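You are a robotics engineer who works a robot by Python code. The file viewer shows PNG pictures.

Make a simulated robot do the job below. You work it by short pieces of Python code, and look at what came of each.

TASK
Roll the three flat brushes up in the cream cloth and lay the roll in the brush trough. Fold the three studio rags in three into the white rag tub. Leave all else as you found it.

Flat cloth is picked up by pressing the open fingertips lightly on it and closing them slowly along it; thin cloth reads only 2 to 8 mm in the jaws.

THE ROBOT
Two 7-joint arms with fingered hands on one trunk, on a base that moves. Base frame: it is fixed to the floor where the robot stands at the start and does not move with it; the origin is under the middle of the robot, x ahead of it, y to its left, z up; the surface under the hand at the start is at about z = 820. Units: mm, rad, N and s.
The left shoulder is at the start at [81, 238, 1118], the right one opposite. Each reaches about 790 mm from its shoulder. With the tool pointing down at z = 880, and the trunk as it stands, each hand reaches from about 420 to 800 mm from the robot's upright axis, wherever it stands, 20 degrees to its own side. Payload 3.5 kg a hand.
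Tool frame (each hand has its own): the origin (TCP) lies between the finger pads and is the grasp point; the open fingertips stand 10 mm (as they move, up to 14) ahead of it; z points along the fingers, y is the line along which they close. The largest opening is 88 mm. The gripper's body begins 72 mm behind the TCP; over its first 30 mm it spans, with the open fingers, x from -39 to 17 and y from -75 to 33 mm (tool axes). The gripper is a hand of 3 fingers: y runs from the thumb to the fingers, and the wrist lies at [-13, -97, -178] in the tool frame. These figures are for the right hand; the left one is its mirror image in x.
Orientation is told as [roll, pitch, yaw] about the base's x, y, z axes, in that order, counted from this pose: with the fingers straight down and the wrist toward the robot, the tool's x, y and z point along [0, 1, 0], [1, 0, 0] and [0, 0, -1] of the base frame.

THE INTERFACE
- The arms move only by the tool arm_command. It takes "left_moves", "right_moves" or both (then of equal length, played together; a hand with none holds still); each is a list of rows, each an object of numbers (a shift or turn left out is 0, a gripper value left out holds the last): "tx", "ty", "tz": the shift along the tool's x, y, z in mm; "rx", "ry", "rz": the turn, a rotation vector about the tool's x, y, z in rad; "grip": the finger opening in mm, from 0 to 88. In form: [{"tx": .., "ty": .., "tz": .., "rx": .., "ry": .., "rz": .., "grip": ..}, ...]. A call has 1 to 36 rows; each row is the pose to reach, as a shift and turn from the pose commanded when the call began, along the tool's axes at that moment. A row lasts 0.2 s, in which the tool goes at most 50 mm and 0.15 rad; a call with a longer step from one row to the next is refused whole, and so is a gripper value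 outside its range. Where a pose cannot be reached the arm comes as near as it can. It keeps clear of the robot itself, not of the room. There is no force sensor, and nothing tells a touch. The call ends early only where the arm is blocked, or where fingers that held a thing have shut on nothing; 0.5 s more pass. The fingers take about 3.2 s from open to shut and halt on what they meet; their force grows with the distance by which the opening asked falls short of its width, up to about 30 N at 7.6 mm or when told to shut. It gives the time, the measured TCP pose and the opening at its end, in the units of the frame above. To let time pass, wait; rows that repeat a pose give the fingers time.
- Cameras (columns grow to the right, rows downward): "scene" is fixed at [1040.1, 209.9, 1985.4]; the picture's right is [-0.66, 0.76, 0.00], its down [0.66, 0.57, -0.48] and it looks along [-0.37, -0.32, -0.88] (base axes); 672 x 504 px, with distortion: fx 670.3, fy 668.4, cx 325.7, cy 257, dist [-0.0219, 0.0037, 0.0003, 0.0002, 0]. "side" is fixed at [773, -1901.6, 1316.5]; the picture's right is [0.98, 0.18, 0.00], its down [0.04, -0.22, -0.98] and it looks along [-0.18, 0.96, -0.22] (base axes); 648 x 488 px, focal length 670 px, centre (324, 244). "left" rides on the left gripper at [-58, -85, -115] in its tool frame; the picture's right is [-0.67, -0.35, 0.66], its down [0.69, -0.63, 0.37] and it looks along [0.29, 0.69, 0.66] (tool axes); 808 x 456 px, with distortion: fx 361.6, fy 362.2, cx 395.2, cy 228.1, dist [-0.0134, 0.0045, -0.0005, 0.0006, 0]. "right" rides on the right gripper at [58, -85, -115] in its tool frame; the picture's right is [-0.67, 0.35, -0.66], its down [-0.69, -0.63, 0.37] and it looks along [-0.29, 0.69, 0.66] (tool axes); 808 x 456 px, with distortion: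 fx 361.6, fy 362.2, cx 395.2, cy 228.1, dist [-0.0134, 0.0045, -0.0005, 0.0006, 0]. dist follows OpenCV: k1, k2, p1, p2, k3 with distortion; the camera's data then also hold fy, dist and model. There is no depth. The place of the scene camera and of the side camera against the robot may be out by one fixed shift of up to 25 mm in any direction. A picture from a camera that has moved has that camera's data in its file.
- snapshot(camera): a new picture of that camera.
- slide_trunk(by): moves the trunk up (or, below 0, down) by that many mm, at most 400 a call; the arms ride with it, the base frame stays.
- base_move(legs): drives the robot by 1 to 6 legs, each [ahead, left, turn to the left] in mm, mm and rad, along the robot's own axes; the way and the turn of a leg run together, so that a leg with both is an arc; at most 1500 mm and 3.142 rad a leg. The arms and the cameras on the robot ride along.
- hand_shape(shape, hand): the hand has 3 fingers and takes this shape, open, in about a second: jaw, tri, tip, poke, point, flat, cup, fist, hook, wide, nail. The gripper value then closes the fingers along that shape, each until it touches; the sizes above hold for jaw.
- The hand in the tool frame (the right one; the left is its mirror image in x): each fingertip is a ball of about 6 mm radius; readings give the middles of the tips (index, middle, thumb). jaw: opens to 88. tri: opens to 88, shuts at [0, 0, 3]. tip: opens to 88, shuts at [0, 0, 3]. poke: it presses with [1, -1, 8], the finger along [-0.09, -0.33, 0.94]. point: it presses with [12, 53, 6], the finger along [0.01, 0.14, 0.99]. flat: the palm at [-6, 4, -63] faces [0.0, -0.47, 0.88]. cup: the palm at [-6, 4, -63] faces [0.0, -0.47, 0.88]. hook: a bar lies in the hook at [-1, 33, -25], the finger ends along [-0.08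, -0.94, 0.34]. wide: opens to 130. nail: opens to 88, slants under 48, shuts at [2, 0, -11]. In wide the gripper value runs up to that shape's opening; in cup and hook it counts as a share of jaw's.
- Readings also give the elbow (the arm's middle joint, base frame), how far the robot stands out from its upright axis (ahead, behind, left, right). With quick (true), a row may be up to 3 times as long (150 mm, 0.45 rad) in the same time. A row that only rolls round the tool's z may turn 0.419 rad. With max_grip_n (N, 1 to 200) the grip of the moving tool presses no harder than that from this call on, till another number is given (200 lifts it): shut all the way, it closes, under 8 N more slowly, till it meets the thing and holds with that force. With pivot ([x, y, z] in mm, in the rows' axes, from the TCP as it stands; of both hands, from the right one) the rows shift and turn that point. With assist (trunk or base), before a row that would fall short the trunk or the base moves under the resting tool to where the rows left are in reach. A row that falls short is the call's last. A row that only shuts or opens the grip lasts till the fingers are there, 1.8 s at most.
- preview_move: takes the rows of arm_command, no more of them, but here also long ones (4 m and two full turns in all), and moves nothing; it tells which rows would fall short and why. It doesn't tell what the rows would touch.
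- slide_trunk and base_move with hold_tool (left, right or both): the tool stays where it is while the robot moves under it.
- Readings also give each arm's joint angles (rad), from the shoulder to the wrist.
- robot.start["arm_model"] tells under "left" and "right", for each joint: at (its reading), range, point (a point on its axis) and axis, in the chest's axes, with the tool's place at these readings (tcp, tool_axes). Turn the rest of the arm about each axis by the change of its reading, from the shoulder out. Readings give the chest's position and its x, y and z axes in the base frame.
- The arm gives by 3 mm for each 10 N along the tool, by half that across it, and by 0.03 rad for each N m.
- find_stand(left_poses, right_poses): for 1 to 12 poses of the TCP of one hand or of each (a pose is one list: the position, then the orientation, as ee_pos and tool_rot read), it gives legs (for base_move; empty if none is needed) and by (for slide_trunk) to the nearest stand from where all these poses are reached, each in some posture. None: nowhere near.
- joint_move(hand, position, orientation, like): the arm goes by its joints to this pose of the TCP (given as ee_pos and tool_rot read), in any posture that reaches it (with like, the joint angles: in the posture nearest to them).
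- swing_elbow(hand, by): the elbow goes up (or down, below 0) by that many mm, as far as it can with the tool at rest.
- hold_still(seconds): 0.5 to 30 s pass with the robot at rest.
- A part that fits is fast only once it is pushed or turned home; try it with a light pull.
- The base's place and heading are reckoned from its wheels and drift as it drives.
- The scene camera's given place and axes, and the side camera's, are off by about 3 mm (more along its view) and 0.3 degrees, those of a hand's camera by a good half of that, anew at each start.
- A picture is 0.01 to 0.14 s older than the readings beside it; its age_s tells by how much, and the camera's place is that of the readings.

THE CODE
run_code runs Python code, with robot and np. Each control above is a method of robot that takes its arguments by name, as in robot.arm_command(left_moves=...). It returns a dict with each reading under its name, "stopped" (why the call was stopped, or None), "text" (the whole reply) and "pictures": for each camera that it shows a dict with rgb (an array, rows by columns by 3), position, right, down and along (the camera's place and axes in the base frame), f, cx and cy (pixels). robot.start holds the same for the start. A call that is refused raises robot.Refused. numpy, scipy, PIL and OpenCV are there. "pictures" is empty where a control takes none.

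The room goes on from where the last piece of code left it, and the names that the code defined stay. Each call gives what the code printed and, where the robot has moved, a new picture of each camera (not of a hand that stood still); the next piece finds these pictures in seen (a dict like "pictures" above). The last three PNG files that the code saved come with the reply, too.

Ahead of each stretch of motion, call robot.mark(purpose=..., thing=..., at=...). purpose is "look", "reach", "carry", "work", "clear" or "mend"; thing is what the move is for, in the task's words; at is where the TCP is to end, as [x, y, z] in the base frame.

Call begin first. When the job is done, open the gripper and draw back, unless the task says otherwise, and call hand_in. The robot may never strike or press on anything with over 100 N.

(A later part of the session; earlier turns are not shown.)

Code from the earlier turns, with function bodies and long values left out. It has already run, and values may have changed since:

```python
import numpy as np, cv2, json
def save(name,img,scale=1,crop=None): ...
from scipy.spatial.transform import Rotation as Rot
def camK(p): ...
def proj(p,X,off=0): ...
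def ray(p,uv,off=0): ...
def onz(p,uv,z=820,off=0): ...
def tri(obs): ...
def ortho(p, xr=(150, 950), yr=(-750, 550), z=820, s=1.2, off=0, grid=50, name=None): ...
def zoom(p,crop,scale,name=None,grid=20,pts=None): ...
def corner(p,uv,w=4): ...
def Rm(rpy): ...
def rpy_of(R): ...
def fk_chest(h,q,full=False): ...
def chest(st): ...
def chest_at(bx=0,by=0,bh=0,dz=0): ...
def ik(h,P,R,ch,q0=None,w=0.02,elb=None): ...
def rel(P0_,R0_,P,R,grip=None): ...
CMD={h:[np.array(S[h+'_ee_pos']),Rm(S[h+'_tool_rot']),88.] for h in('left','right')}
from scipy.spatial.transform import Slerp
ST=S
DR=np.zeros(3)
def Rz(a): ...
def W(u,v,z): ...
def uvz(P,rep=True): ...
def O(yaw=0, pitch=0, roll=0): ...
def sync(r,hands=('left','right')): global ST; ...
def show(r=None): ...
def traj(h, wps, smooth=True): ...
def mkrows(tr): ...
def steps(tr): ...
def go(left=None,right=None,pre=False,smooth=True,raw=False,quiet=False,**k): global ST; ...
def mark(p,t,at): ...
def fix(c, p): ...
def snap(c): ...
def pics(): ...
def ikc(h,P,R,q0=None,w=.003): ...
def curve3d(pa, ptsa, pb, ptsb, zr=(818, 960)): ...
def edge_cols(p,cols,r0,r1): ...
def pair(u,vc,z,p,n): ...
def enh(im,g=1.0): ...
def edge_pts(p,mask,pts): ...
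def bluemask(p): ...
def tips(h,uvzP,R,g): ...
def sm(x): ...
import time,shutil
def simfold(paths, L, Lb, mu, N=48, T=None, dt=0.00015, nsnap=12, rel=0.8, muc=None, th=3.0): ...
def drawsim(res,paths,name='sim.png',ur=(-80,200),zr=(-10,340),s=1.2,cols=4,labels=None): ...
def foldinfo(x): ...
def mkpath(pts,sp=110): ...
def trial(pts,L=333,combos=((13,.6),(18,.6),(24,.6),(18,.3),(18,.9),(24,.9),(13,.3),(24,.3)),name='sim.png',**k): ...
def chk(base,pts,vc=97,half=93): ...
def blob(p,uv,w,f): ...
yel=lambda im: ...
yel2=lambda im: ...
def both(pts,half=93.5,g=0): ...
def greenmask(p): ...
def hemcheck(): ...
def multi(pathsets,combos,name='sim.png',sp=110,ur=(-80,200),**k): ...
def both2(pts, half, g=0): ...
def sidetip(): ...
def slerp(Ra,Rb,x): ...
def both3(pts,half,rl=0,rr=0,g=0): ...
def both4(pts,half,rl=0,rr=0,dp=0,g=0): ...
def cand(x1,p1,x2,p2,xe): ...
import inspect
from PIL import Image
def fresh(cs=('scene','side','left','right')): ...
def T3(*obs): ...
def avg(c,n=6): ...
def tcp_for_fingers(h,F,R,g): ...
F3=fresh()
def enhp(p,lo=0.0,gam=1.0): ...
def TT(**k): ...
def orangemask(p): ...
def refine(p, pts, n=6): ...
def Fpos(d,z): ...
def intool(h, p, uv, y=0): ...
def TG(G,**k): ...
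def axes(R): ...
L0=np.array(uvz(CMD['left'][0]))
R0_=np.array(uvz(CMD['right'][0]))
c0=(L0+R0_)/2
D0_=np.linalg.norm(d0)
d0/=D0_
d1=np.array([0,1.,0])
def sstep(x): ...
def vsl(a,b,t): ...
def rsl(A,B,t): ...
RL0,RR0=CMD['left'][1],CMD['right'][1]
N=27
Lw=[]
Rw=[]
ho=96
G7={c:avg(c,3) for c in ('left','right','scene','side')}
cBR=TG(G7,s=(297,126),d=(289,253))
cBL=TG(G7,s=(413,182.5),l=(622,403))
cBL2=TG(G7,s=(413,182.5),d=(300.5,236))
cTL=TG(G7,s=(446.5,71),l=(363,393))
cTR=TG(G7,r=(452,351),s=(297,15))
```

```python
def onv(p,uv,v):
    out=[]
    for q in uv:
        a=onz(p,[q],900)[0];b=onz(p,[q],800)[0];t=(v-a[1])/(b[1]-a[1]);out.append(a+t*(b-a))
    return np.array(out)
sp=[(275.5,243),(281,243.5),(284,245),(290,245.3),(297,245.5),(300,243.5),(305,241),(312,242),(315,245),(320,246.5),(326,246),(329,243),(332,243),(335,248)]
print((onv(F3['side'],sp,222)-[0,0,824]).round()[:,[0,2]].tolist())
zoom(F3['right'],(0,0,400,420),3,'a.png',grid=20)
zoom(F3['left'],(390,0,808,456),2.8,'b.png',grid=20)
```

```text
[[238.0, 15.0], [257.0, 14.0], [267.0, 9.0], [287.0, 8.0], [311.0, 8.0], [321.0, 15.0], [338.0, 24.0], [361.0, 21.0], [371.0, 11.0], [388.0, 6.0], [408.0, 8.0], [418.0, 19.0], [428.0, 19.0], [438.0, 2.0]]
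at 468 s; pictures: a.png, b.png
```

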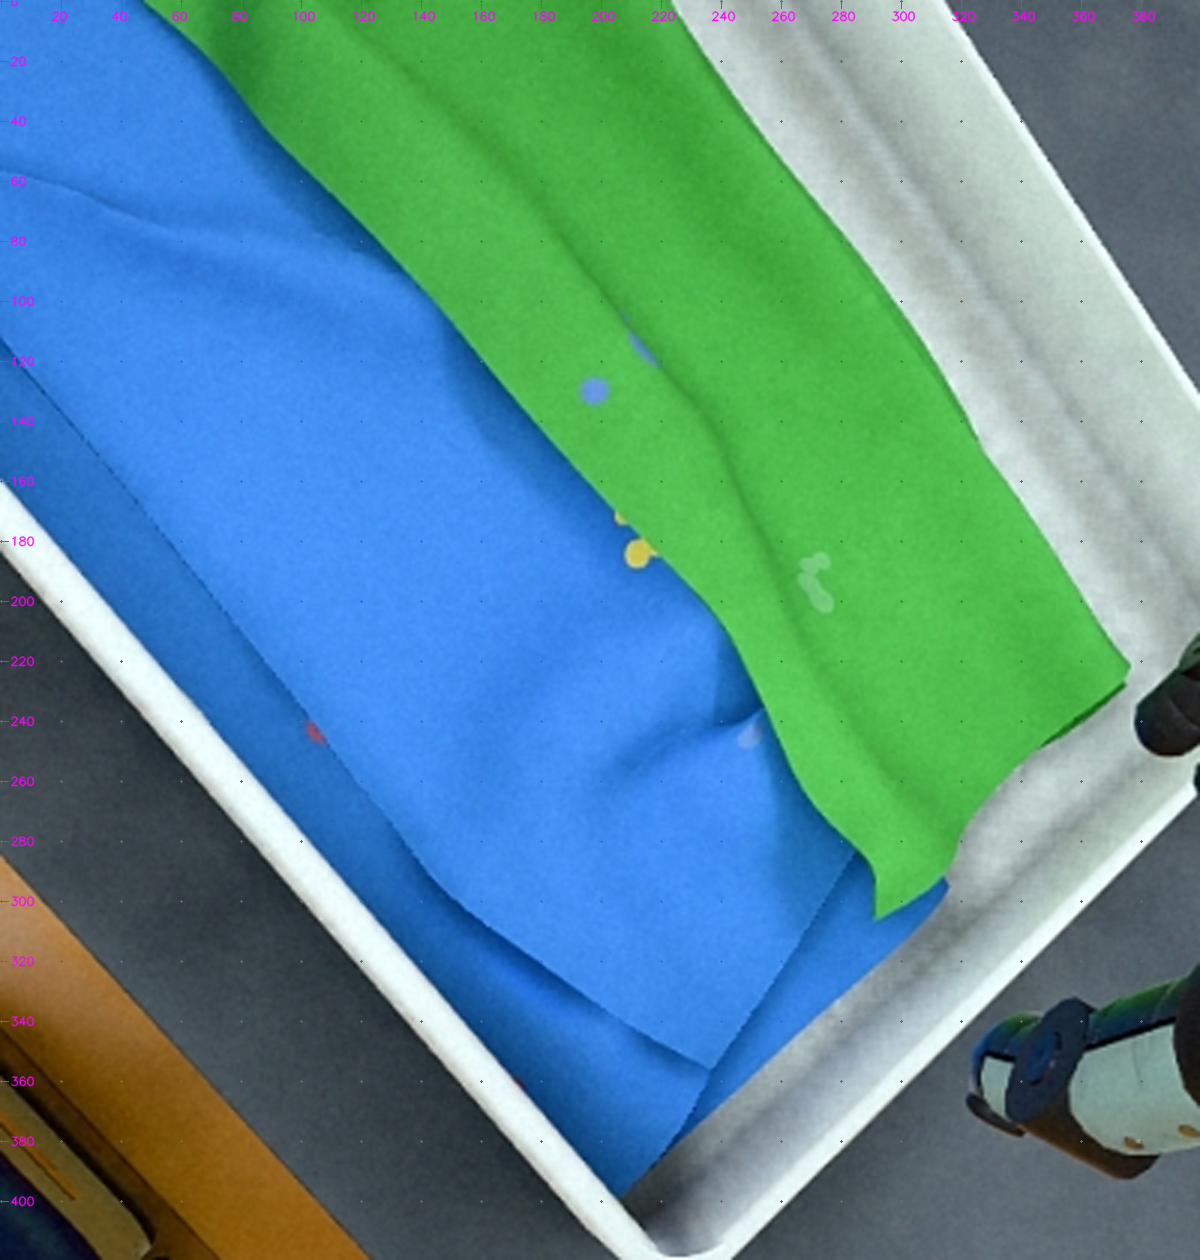

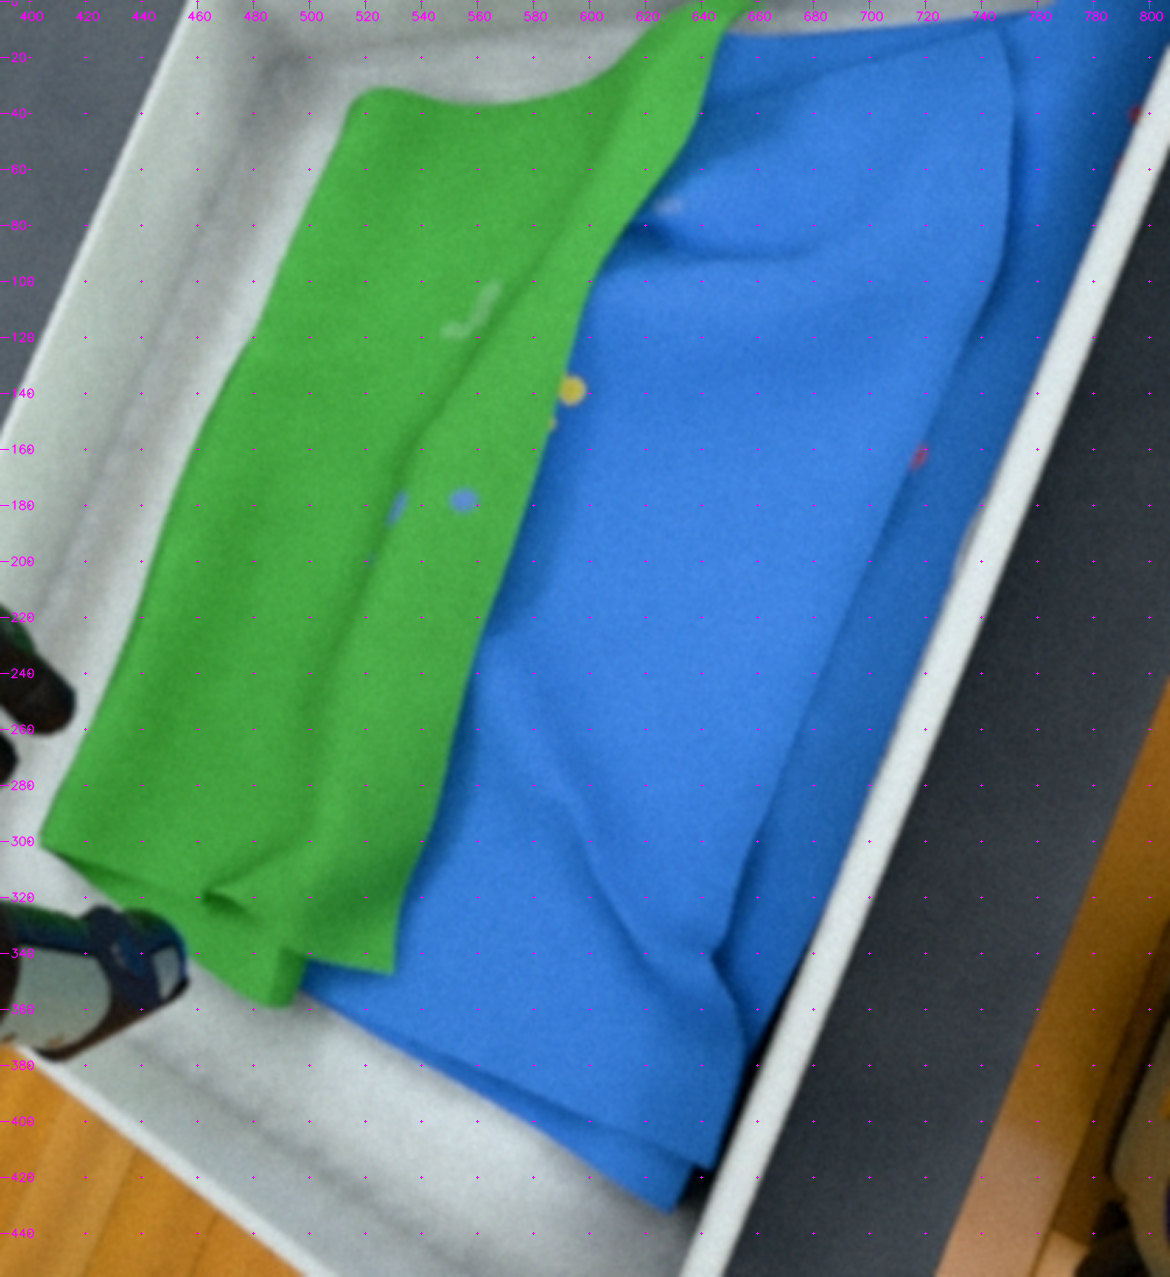

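```python
for nm,l,r_ in [('blue spot on green',(555,178.5),(197.5,130)),('crest spot',(531,182),(213,116)),('squiggle a',(565,102),(274,201)),('squiggle b',(550,117.5),(273,186.5)),('yellow on blue',(593.5,139),(212,184)),('pale on blue',(628,73),(249,245)),('red',(717,162),(105,244))]:
    p_,e=TG(F3,l=l,r=r_);print(nm,p_-[0,0,824],e)
print('green TR corner',TG(F3,r=(292,305.5),s=(468,224.5)))
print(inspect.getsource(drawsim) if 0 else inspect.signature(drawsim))
```

```text
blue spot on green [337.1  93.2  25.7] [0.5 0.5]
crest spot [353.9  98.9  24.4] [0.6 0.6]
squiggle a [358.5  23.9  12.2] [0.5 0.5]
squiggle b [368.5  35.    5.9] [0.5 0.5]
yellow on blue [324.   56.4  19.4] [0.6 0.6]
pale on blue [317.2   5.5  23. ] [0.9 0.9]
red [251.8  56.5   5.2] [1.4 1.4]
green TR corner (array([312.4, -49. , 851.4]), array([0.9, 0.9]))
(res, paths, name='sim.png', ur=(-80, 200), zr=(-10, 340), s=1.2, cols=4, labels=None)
at 468 s; pictures: none, as the robot has not moved
```

```python
prof=[(236,10),(243,15),(257,14),(267,9),(290,8),(308,13),(321,21),(337,26),(354,24),(363,15),(372,8),(405,8),(418,18),(428,18),(438,3),(476,0)]
def mkobs(prof,mu=None,rad=8):
    P=np.array([(468-u)+1j*z for u,z in prof]);ob=[]
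    for a,b in zip(P[:-1],P[1:]):
        t=(b-a)/abs(b-a);n=-1j*t
        if n.imag<0:n=-n
        ob.append((a-n*(rad-1.5),b-n*(rad-1.5),rad,mu))
    return ob
prof2=[(236,14),(257,14),(270,8),(300,9),(325,23),(352,26),(372,8),(406,8),(423,20),(440,2)]
obsO=mkobs(prof2)+[((-8+0j),(-8+52j),4.5,None)]
Lho=282;Lg=288
def um(pts): return [(468-u,z,p) for u,z,p in pts]
A=[(458,Lho+24,0),(445,Lho+8,0),(400,Lho-2,0),(345,Lho-14,0),(300,Lho-36,0),(275,Lho-72,0),(320,Lho-112,0),(400,Lho-160,0),(385,100,0),(352,74,-10),(318,50,-20)]
B=[(458,Lho+24,0),(445,Lho+8,0),(400,Lho-4,0),(350,Lho-18,0),(310,Lho-42,0),(290,Lho-76,0),(330,Lho-112,0),(405,Lho-160,0),(385,100,0),(352,74,-10),(318,50,-20)]
cb=((14,.4),(18,.4),(18,.8),(22,.6))
def rep(res):
    for x in res[2]:
        u=468-x.real;du=np.sign(np.diff(u));i=np.where(du[1:]*du[:-1]<0)[0]+1
        print('edge %.0f'%u[0],[(round(float((len(u)-1-j)/(len(u)-1)*Lg/295),2),int(round(u[j]))) for j in i],'hem %.0f'%u[-1],'h %.0f'%x.imag.max())
t0=time.time();res=multi([um(A),um(B)],cb,obs=obsO,k0=0.0,ur=(-30,250));rep(res);print(time.time()-t0)
```

```text
0 (14, 0.4) ('held 148', [((0.98), 150), ((0.74), 93), ((0.43), 175)], 'hem 64', 'h 56')
0 (18, 0.4) ('held 148', [((0.98), 150), ((0.77), 98), ((0.45), 179)], 'hem 64', 'h 56')
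0 (18, 0.8) ('held 148', [((0.98), 150), ((0.74), 94), ((0.45), 170)], 'hem 56', 'h 56')
0 (22, 0.6) ('held 148', [((0.62), 220)], 'hem 60', 'h 56')
1 (14, 0.4) ('held 148', [((0.98), 150), ((0.66), 73), ((0.43), 125)], 'hem 25', 'h 56')
1 (18, 0.4) ('held 148', [((0.98), 150), ((0.72), 90), ((0.49), 147)], 'hem 21', 'h 56')
1 (18, 0.8) ('held 148', [((0.98), 150), ((0.72), 89), ((0.49), 146)], 'hem 21', 'h 56')
1 (22, 0.6) ('held 148', [((0.72), 211)], 'hem 19', 'h 56')
edge 314 [(0.75, 378), (0.42, 294)] hem 404 h 35
edge 434 [(0.44, 288)] hem 402 h 37
edge 321 [(0.75, 381), (0.44, 298)] hem 412 h 36
edge 330 [(0.62, 239)] hem 407 h 36
edge 320 [(0.66, 402), (0.42, 347)] hem 445 h 40
edge 372 [(0.81, 410), (0.46, 327)] hem 446 h 41
edge 359 [(0.79, 408), (0.46, 330)] hem 447 h 43
edge 327 [(0.71, 256)] hem 449 h 35
40.34633421897888
at 468 s; pictures: sim.png
```

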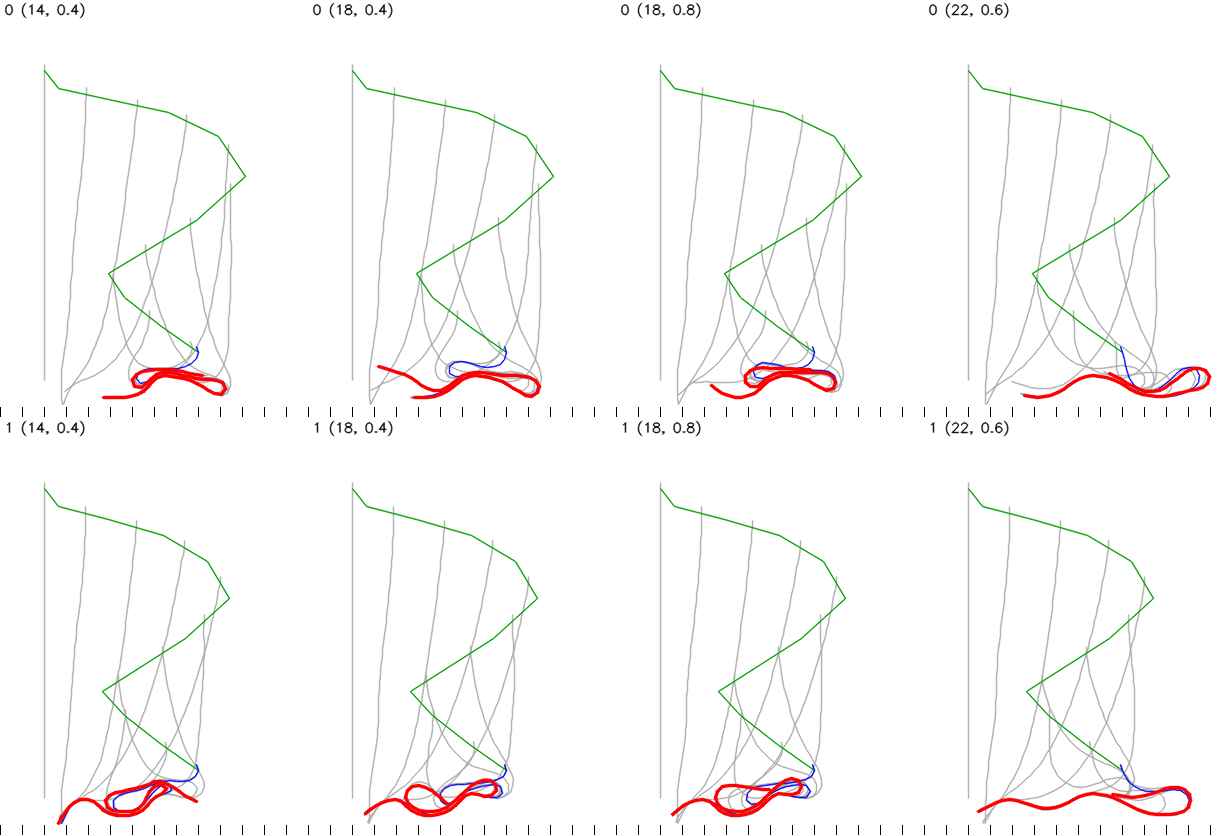

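```python
def pth(*p): return [(u,(Lho+z if z<40 else z),pp) for u,z,pp in p]
C=pth((450,26,0),(435,12,0),(385,6,0),(330,-3,0),(292,-20,0),(282,-52,0),(330,-92,0),(415,-150,0),(402,104,0),(362,76,-10),(316,50,-20))
D=pth((450,26,0),(435,12,0),(385,6,0),(335,-3,0),(300,-20,0),(292,-48,0),(340,-88,0),(425,-150,0),(408,104,0),(365,76,-10),(316,50,-20))
Ee=pth((450,26,0),(435,12,0),(385,6,0),(330,-3,0),(292,-20,0),(285,-45,0),(345,-85,0),(435,-150,0),(415,102,0),(365,74,-10),(316,50,-20))
cb=((14,.4),(17,.4),(17,.8),(20,.6))
res=multi([um(C),um(D),um(Ee)],cb,obs=obsO,k0=0.0,ur=(-30,250));rep(res)
```

```text
0 (14, 0.4) ('held 150', [((0.98), 152), ((0.7), 85), ((0.34), 174)], 'hem 88', 'h 56')
0 (17, 0.4) ('held 150', [((0.98), 152), ((0.7), 86), ((0.36), 175)], 'hem 87', 'h 56')
0 (17, 0.8) ('held 150', [((0.98), 152), ((0.7), 86), ((0.36), 175)], 'hem 86', 'h 56')
0 (20, 0.6) ('held 150', [((0.98), 152), ((0.7), 84), ((0.34), 172)], 'hem 85', 'h 56')
1 (14, 0.4) ('held 150', [((0.98), 152), ((0.68), 80), ((0.34), 167)], 'hem 84', 'h 56')
1 (17, 0.4) ('held 150', [((0.98), 152), ((0.68), 80), ((0.34), 166)], 'hem 83', 'h 56')
1 (17, 0.8) ('held 150', [((0.98), 152), ((0.68), 83), ((0.34), 168)], 'hem 83', 'h 56')
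1 (20, 0.6) ('held 150', [((0.98), 152), ((0.66), 75), ((0.32), 161)], 'hem 79', 'h 56')
2 (14, 0.4) ('held 150', [((0.98), 152), ((0.68), 75), ((0.32), 164)], 'hem 87', 'h 56')
2 (17, 0.4) ('held 150', [((0.98), 152), ((0.66), 71), ((0.3), 161)], 'hem 85', 'h 56')
2 (17, 0.8) ('held 150', [((0.98), 152), ((0.66), 74), ((0.3), 163)], 'hem 85', 'h 56')
2 (20, 0.6) ('held 150', [((0.98), 152), ((0.64), 64), ((0.28), 154)], 'hem 86', 'h 56')
edge 312 [(0.71, 387), (0.33, 295)] hem 380 h 35
edge 370 [(0.81, 411), (0.35, 294)] hem 382 h 34
edge 318 [(0.71, 389), (0.33, 294)] hem 382 h 35
edge 364 [(0.79, 412), (0.33, 296)] hem 383 h 35
edge 309 [(0.69, 391), (0.33, 302)] hem 385 h 35
edge 317 [(0.69, 396), (0.31, 303)] hem 385 h 35
edge 313 [(0.69, 391), (0.33, 300)] hem 386 h 35
edge 339 [(0.71, 412), (0.31, 310)] hem 390 h 40
edge 315 [(0.66, 399), (0.29, 304)] hem 381 h 35
edge 330 [(0.69, 411), (0.29, 310)] hem 383 h 39
edge 317 [(0.66, 402), (0.29, 306)] hem 382 h 37
edge 321 [(0.64, 411), (0.25, 316)] hem 381 h 45
at 468 s; pictures: sim.png
```

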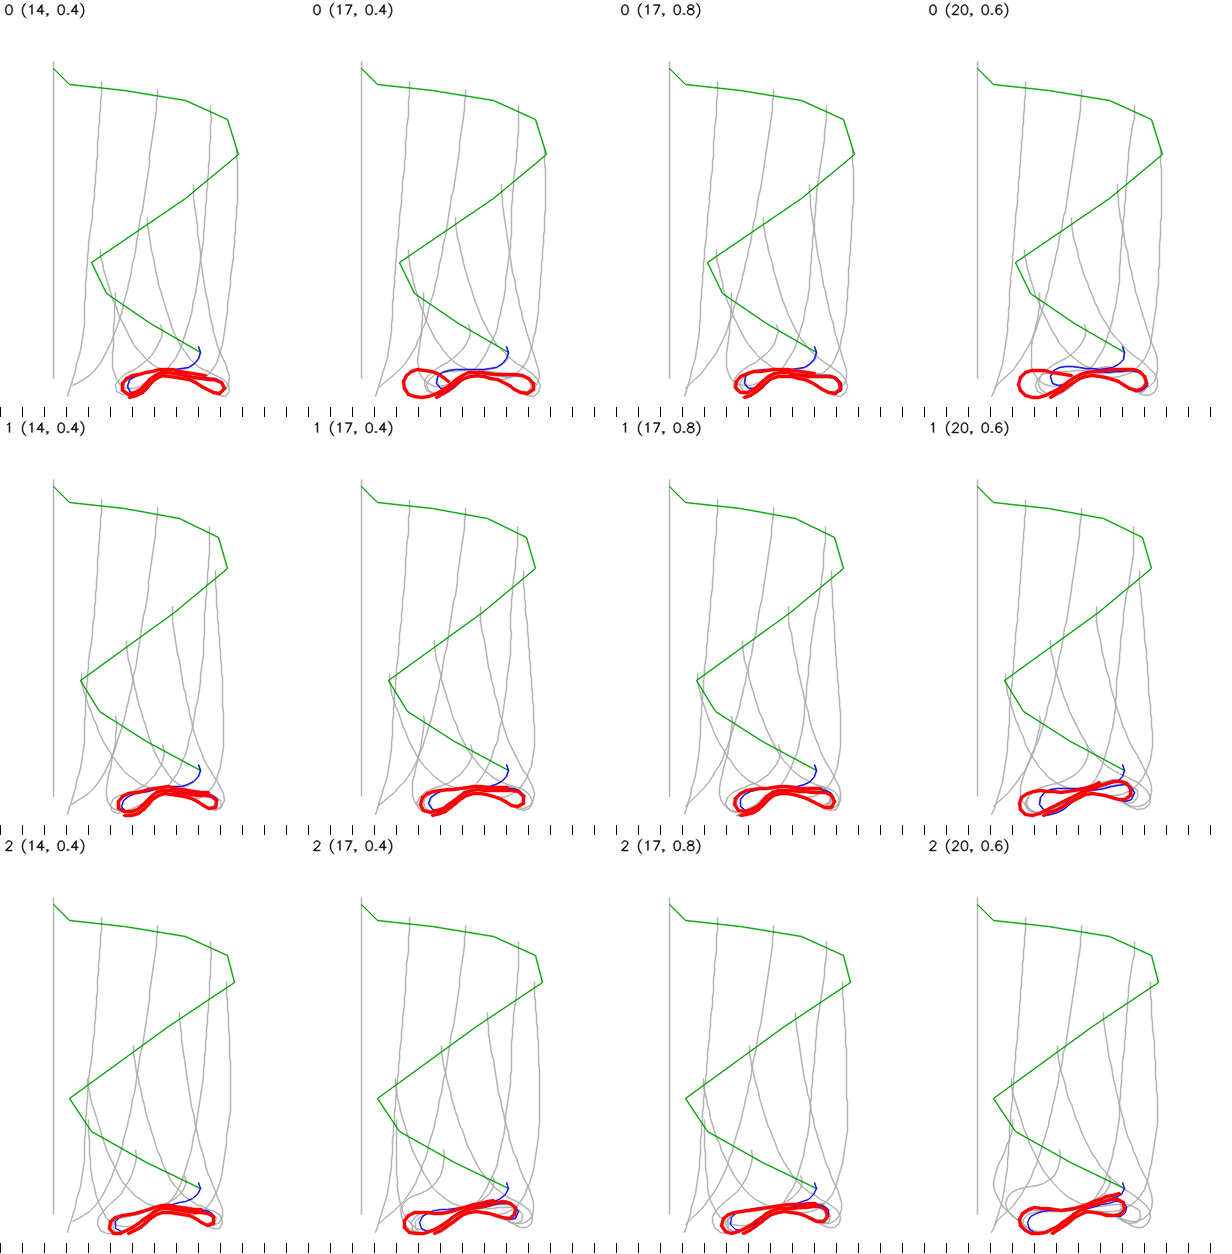

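```python
mark('carry','orange rag (to the rag tub)',W(379,92,1243))
r=robot.base_move(legs=[[0,378,0]])
print(r['stopped'],r['robot x, y, heading']); sync(r); CMD['left'][2]=0; CMD['right'][2]=0; show()
time.sleep(2.5)
G8={c:avg(c,3) for c in ('left','right','scene','side')}
zoom(G8['scene'],(400,60,672,390),3.6,'c.png',grid=20)
zoom(G8['side'],(240,100,380,290),6.5,'b.png',grid=20)
```

```text
None [-159.8, 66.9, 0.069]
t 470.7 stopped None
left uvz [ 385.43  192.06 1242.3 ] rpy [ 3.78 -4.01  0.23] w 2.8 err [0. 0. 0.] elb [ 140.  433. 1335.] q [2.299, 1.011, -1.41, 1.592, 2.122, -1.857, 1.662]
right uvz [ 384.78   -0.13 1243.3 ] rpy [-4.13 -4.01  0.23] w 3.0 err [0. 0. 0.] elb [ 178. -236. 1279.] q [2.033, 0.841, -0.967, 1.536, 2.082, -2.255, 1.829]
at 476 s; pictures: scene, right, left, side, c.png, b.png
```

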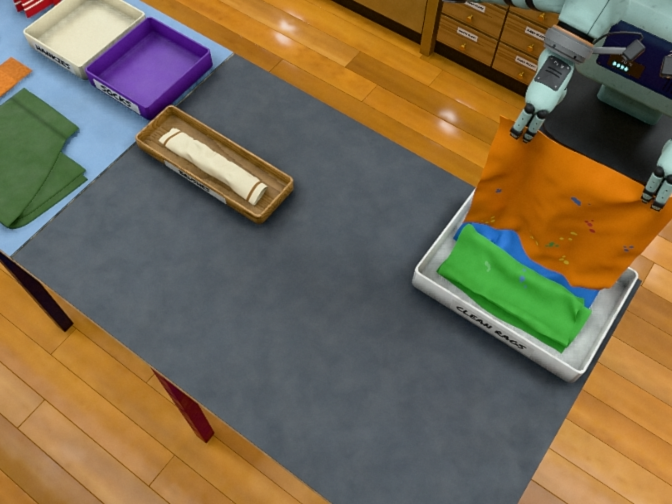

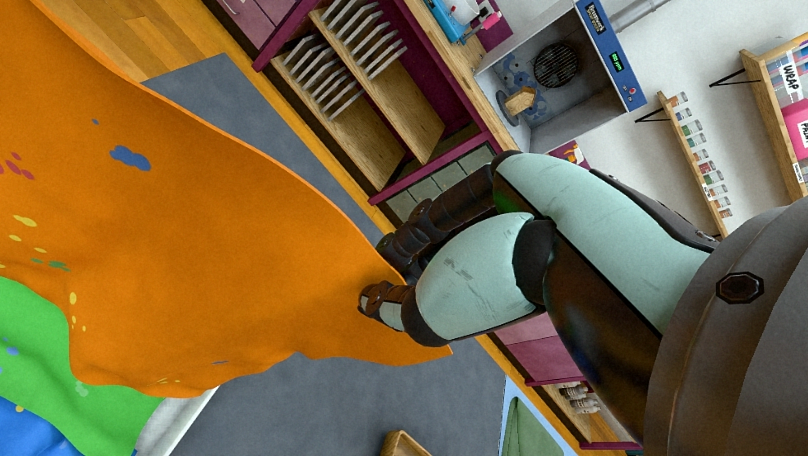

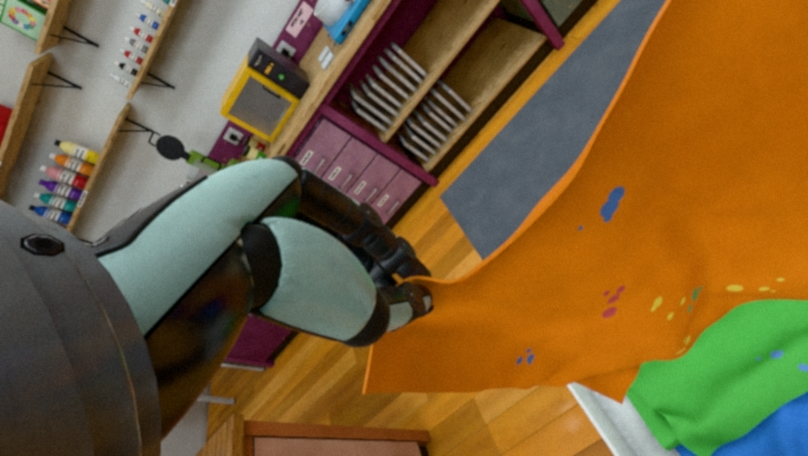

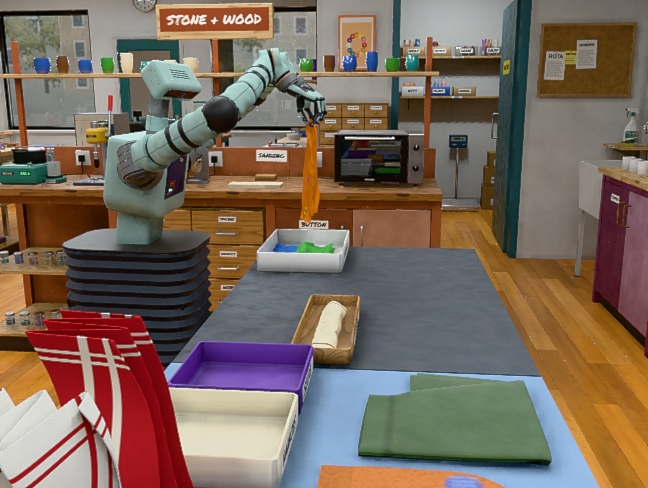

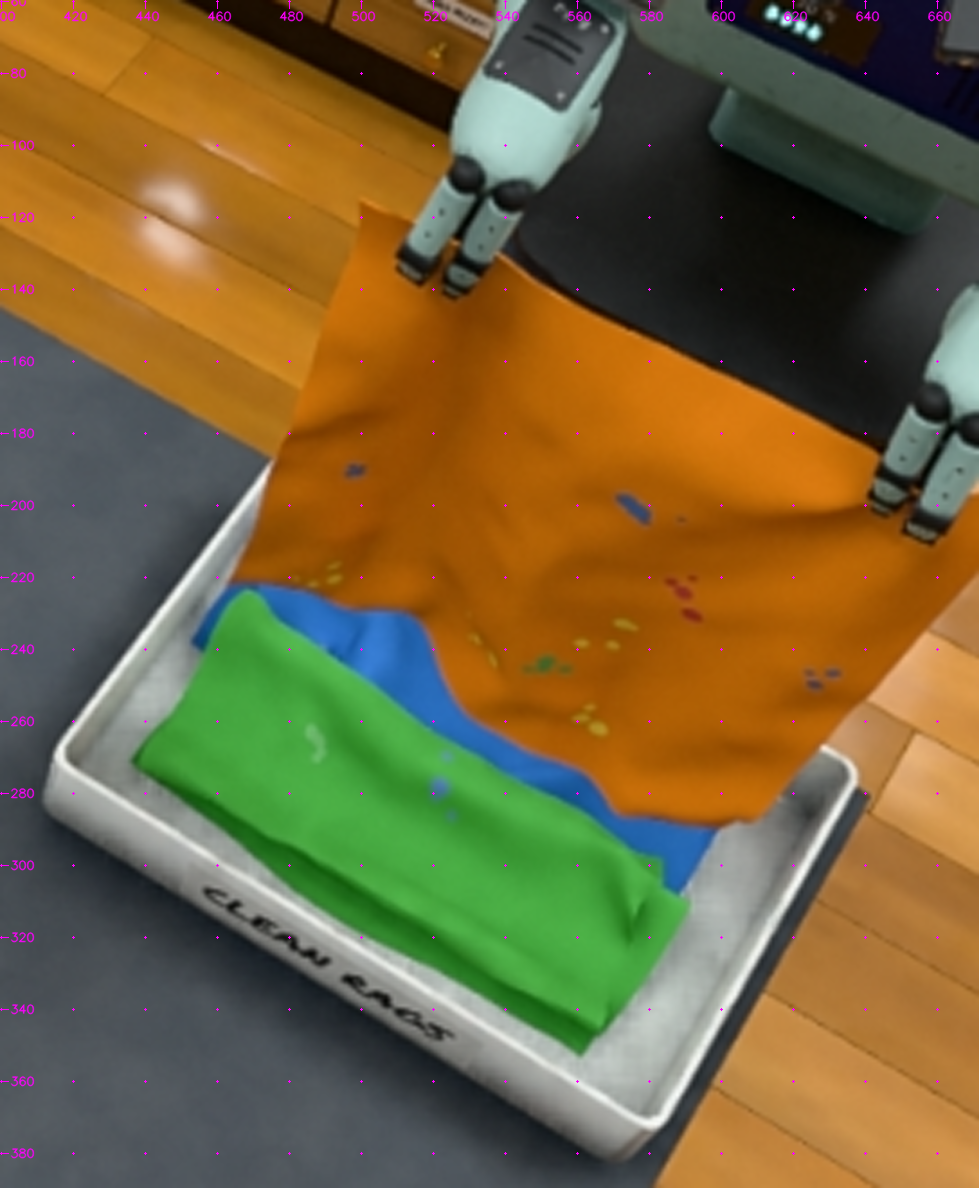

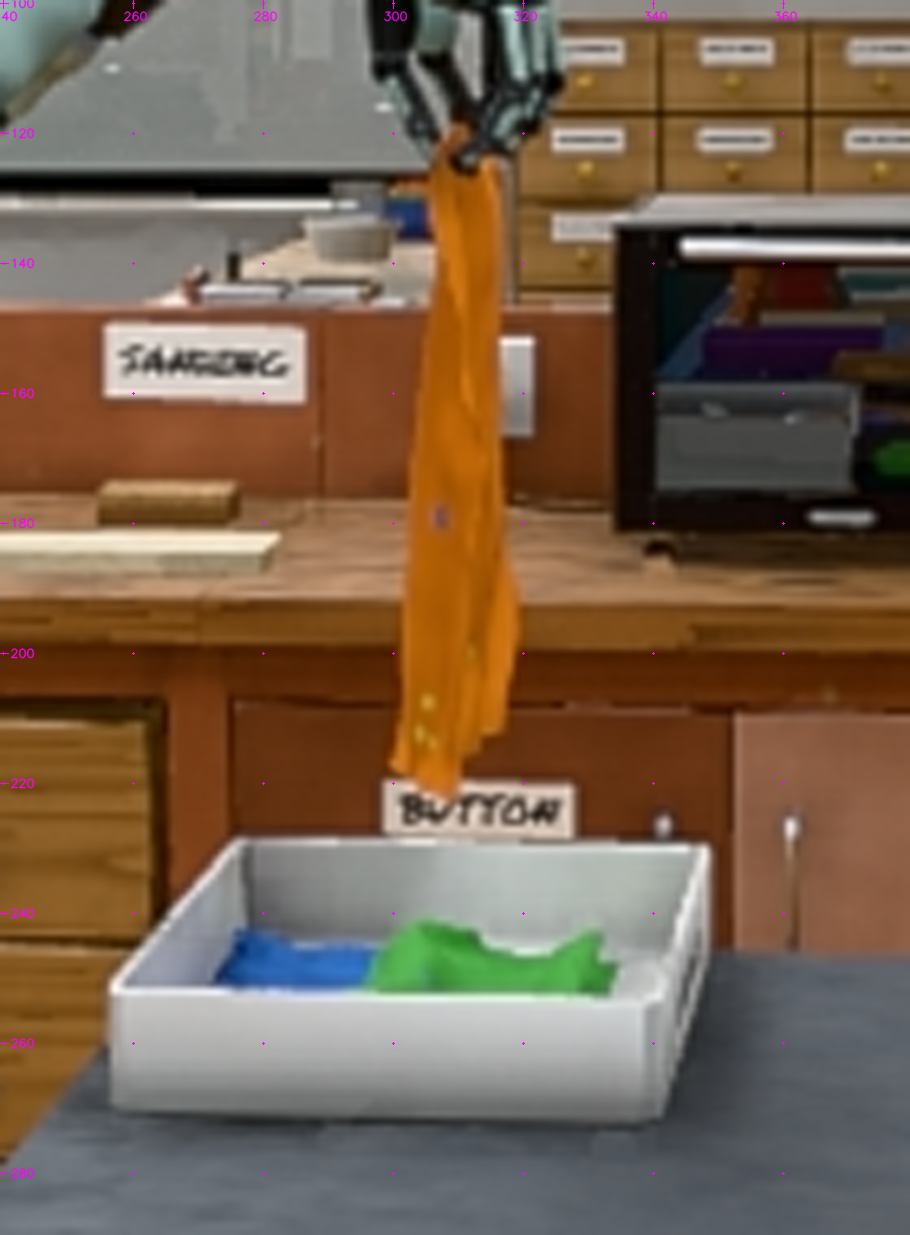

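```python
zoom(G8['left'],(540,250,808,456),4.5,'a.png',grid=20,pts=proj(G8['left'],np.array([(337.1,93.2,849.7),(353.9,98.9,848.4)])))
zoom(G8['right'],(0,250,268,456),4.5,'b.png',grid=20,pts=proj(G8['right'],np.array([(337.1,93.2,849.7),(353.9,98.9,848.4),(324,56.4,843.4)])))
for h in ('left','right'):
    Pn=np.array(ST[h+'_ee_pos']);ft=np.array(ST[h+'_fingertips']);tp=np.array([uvz(Pn+CMD[h][1]@f) for f in ft])
    print(h,proj(G8['scene'],tp).round(1).tolist(),proj(G8['side'],tp).round(1).tolist())
zoom(G8['scene'],(450,190,650,310),6.5,'c.png',grid=10)
print('BR',TG(G8,s=(463,222),d=(308.5,222.5)),'BL',TG(G8,s=(611,288.5),l=(622,403)))
```

```text
left [[642.4, 202.9], [653.7, 207.4], [649.1, 198.8]] [[319.8, 122.1], [319.9, 121.5], [316.5, 121.7]]
right [[523.3, 139.7], [514.8, 133.2], [523.4, 132.0]] [[313.1, 124.6], [311.8, 124.3], [309.0, 124.1]]
BR (array([382.8, -42.2, 961.5]), array([0.9, 0.9])) BL (array([367.9, 219.2, 983.4]), array([12.1, 12.1]))
at 476 s; pictures: a.png, b.png, c.png
```

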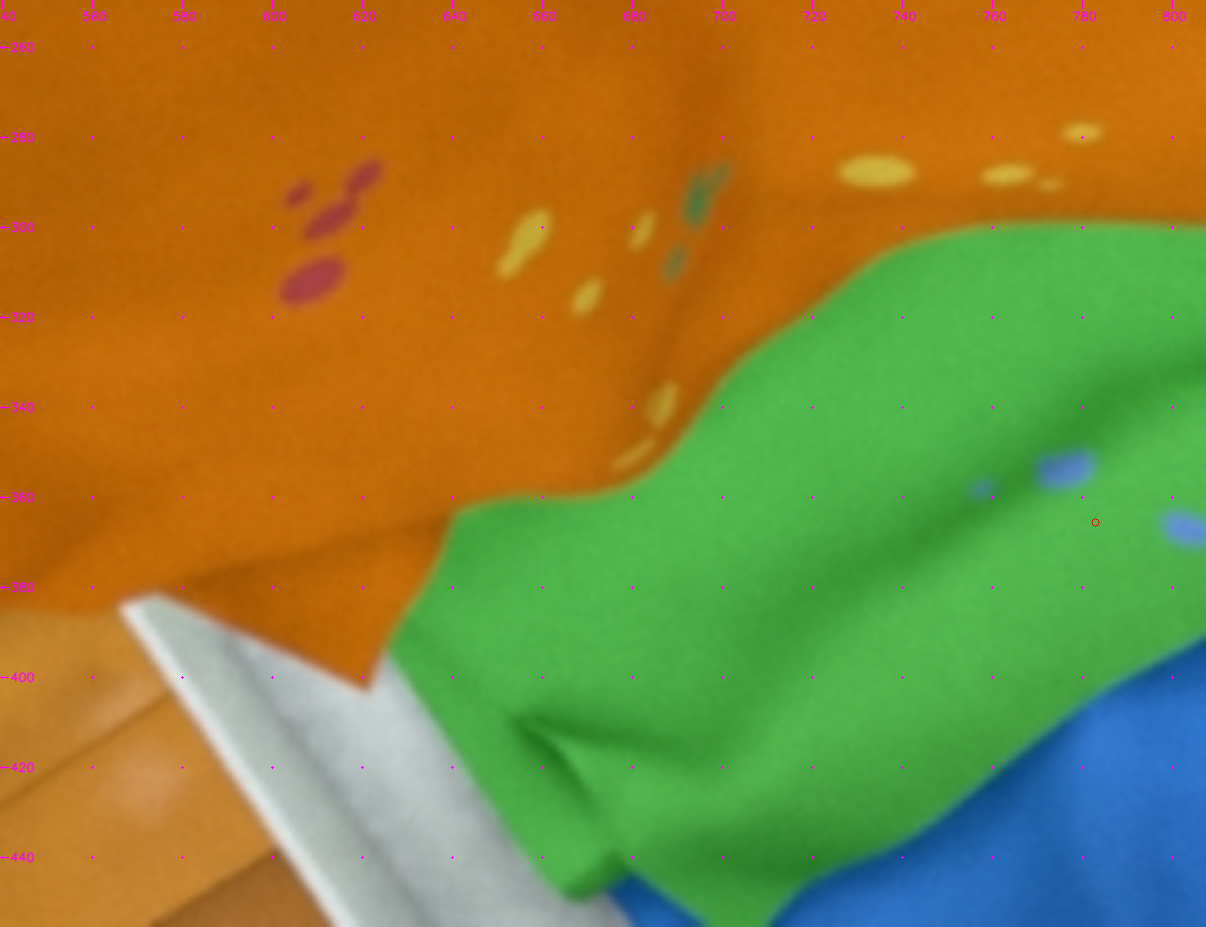

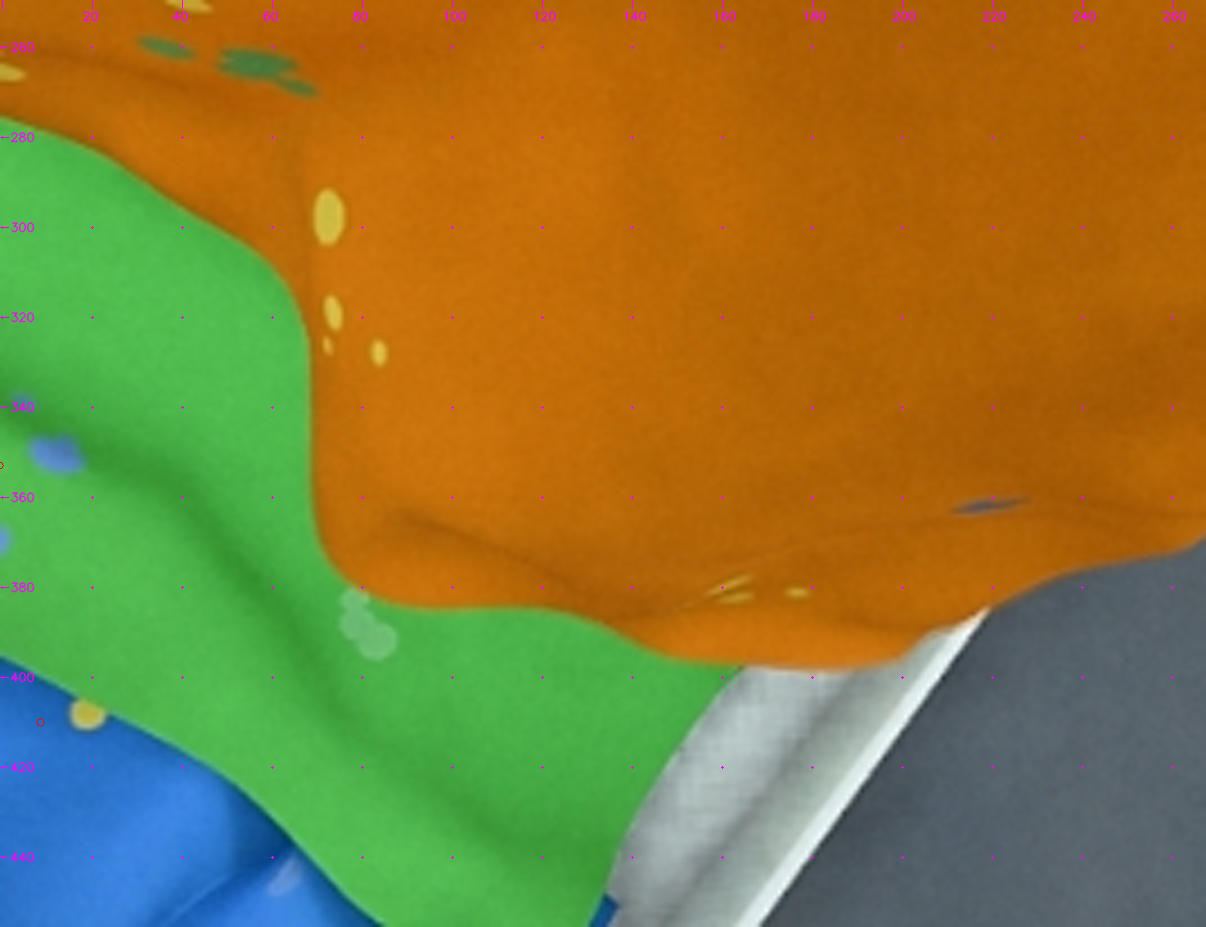

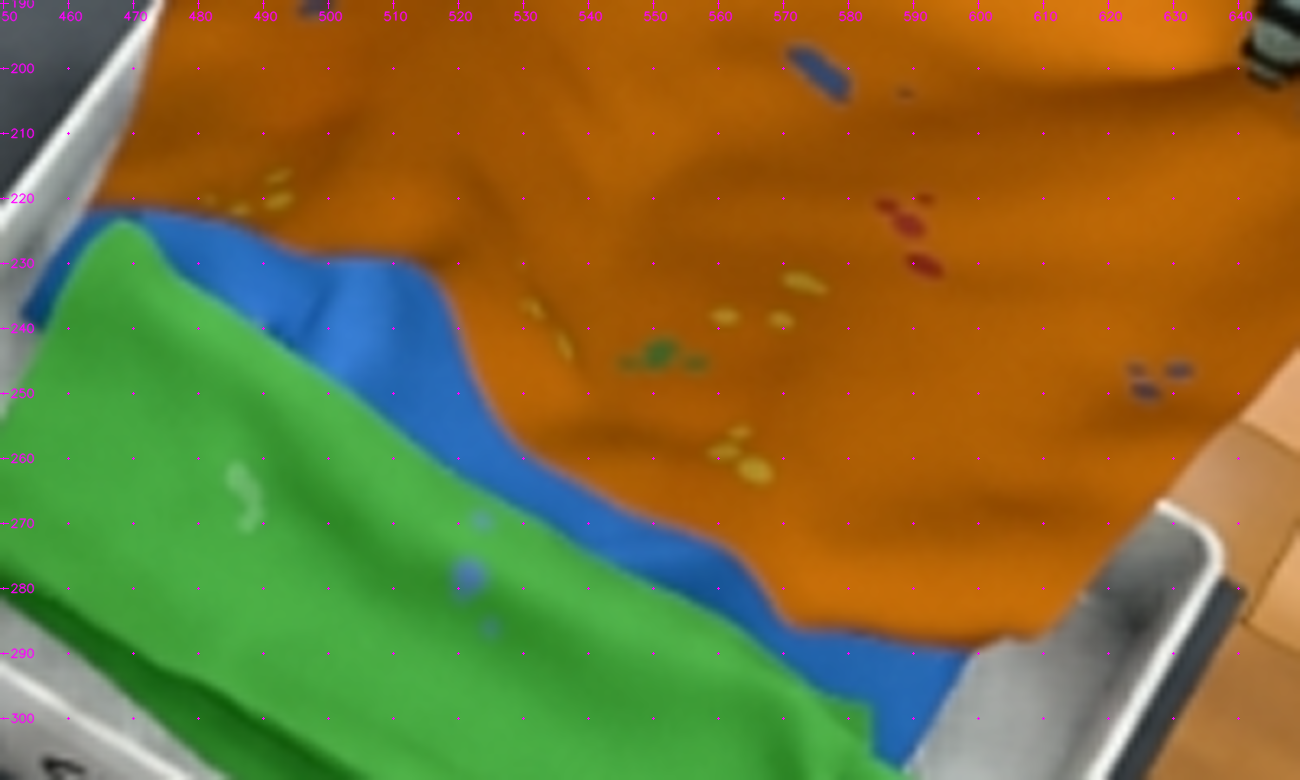

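```python
ob=[('left',(353.9,98.9,848.4),(776.3,354)),('left',(337.1,93.2,849.7),(803.5,367)),('right',(324,56.4,843.4),(19,408)),('right',(353.9,98.9,848.4),(12,350.5)),('right',(317.2,5.5,847),(62.5,444.5)),('right',(358.5,23.9,836.2),(83,392))]
for c,X,uv in ob: print(c,(onz(G8[c],[uv],X[2])[0]-X).round(1))
print(DR); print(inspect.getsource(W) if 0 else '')
print(W(0,0,0),uvz(np.zeros(3)))
zoom(G8['scene'],(500,110,672,225),7,'c.png',grid=10,pts=np.array([[642.4,202.9],[653.7,207.4],[523.3,139.7],[514.8,133.2]]))
zoom(G8['side'],(290,100,340,140),20,'b.png',grid=10,pts=np.array([[319.8,122.1],[316.5,121.7],[313.1,124.6],[311.8,124.3],[309,124.1]]))
```

```text
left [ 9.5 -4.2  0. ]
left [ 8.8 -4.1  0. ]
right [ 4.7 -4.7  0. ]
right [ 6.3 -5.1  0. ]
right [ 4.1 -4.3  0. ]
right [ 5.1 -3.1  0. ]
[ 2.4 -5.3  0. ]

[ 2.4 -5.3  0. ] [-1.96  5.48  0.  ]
at 476 s; pictures: c.png, b.png
```

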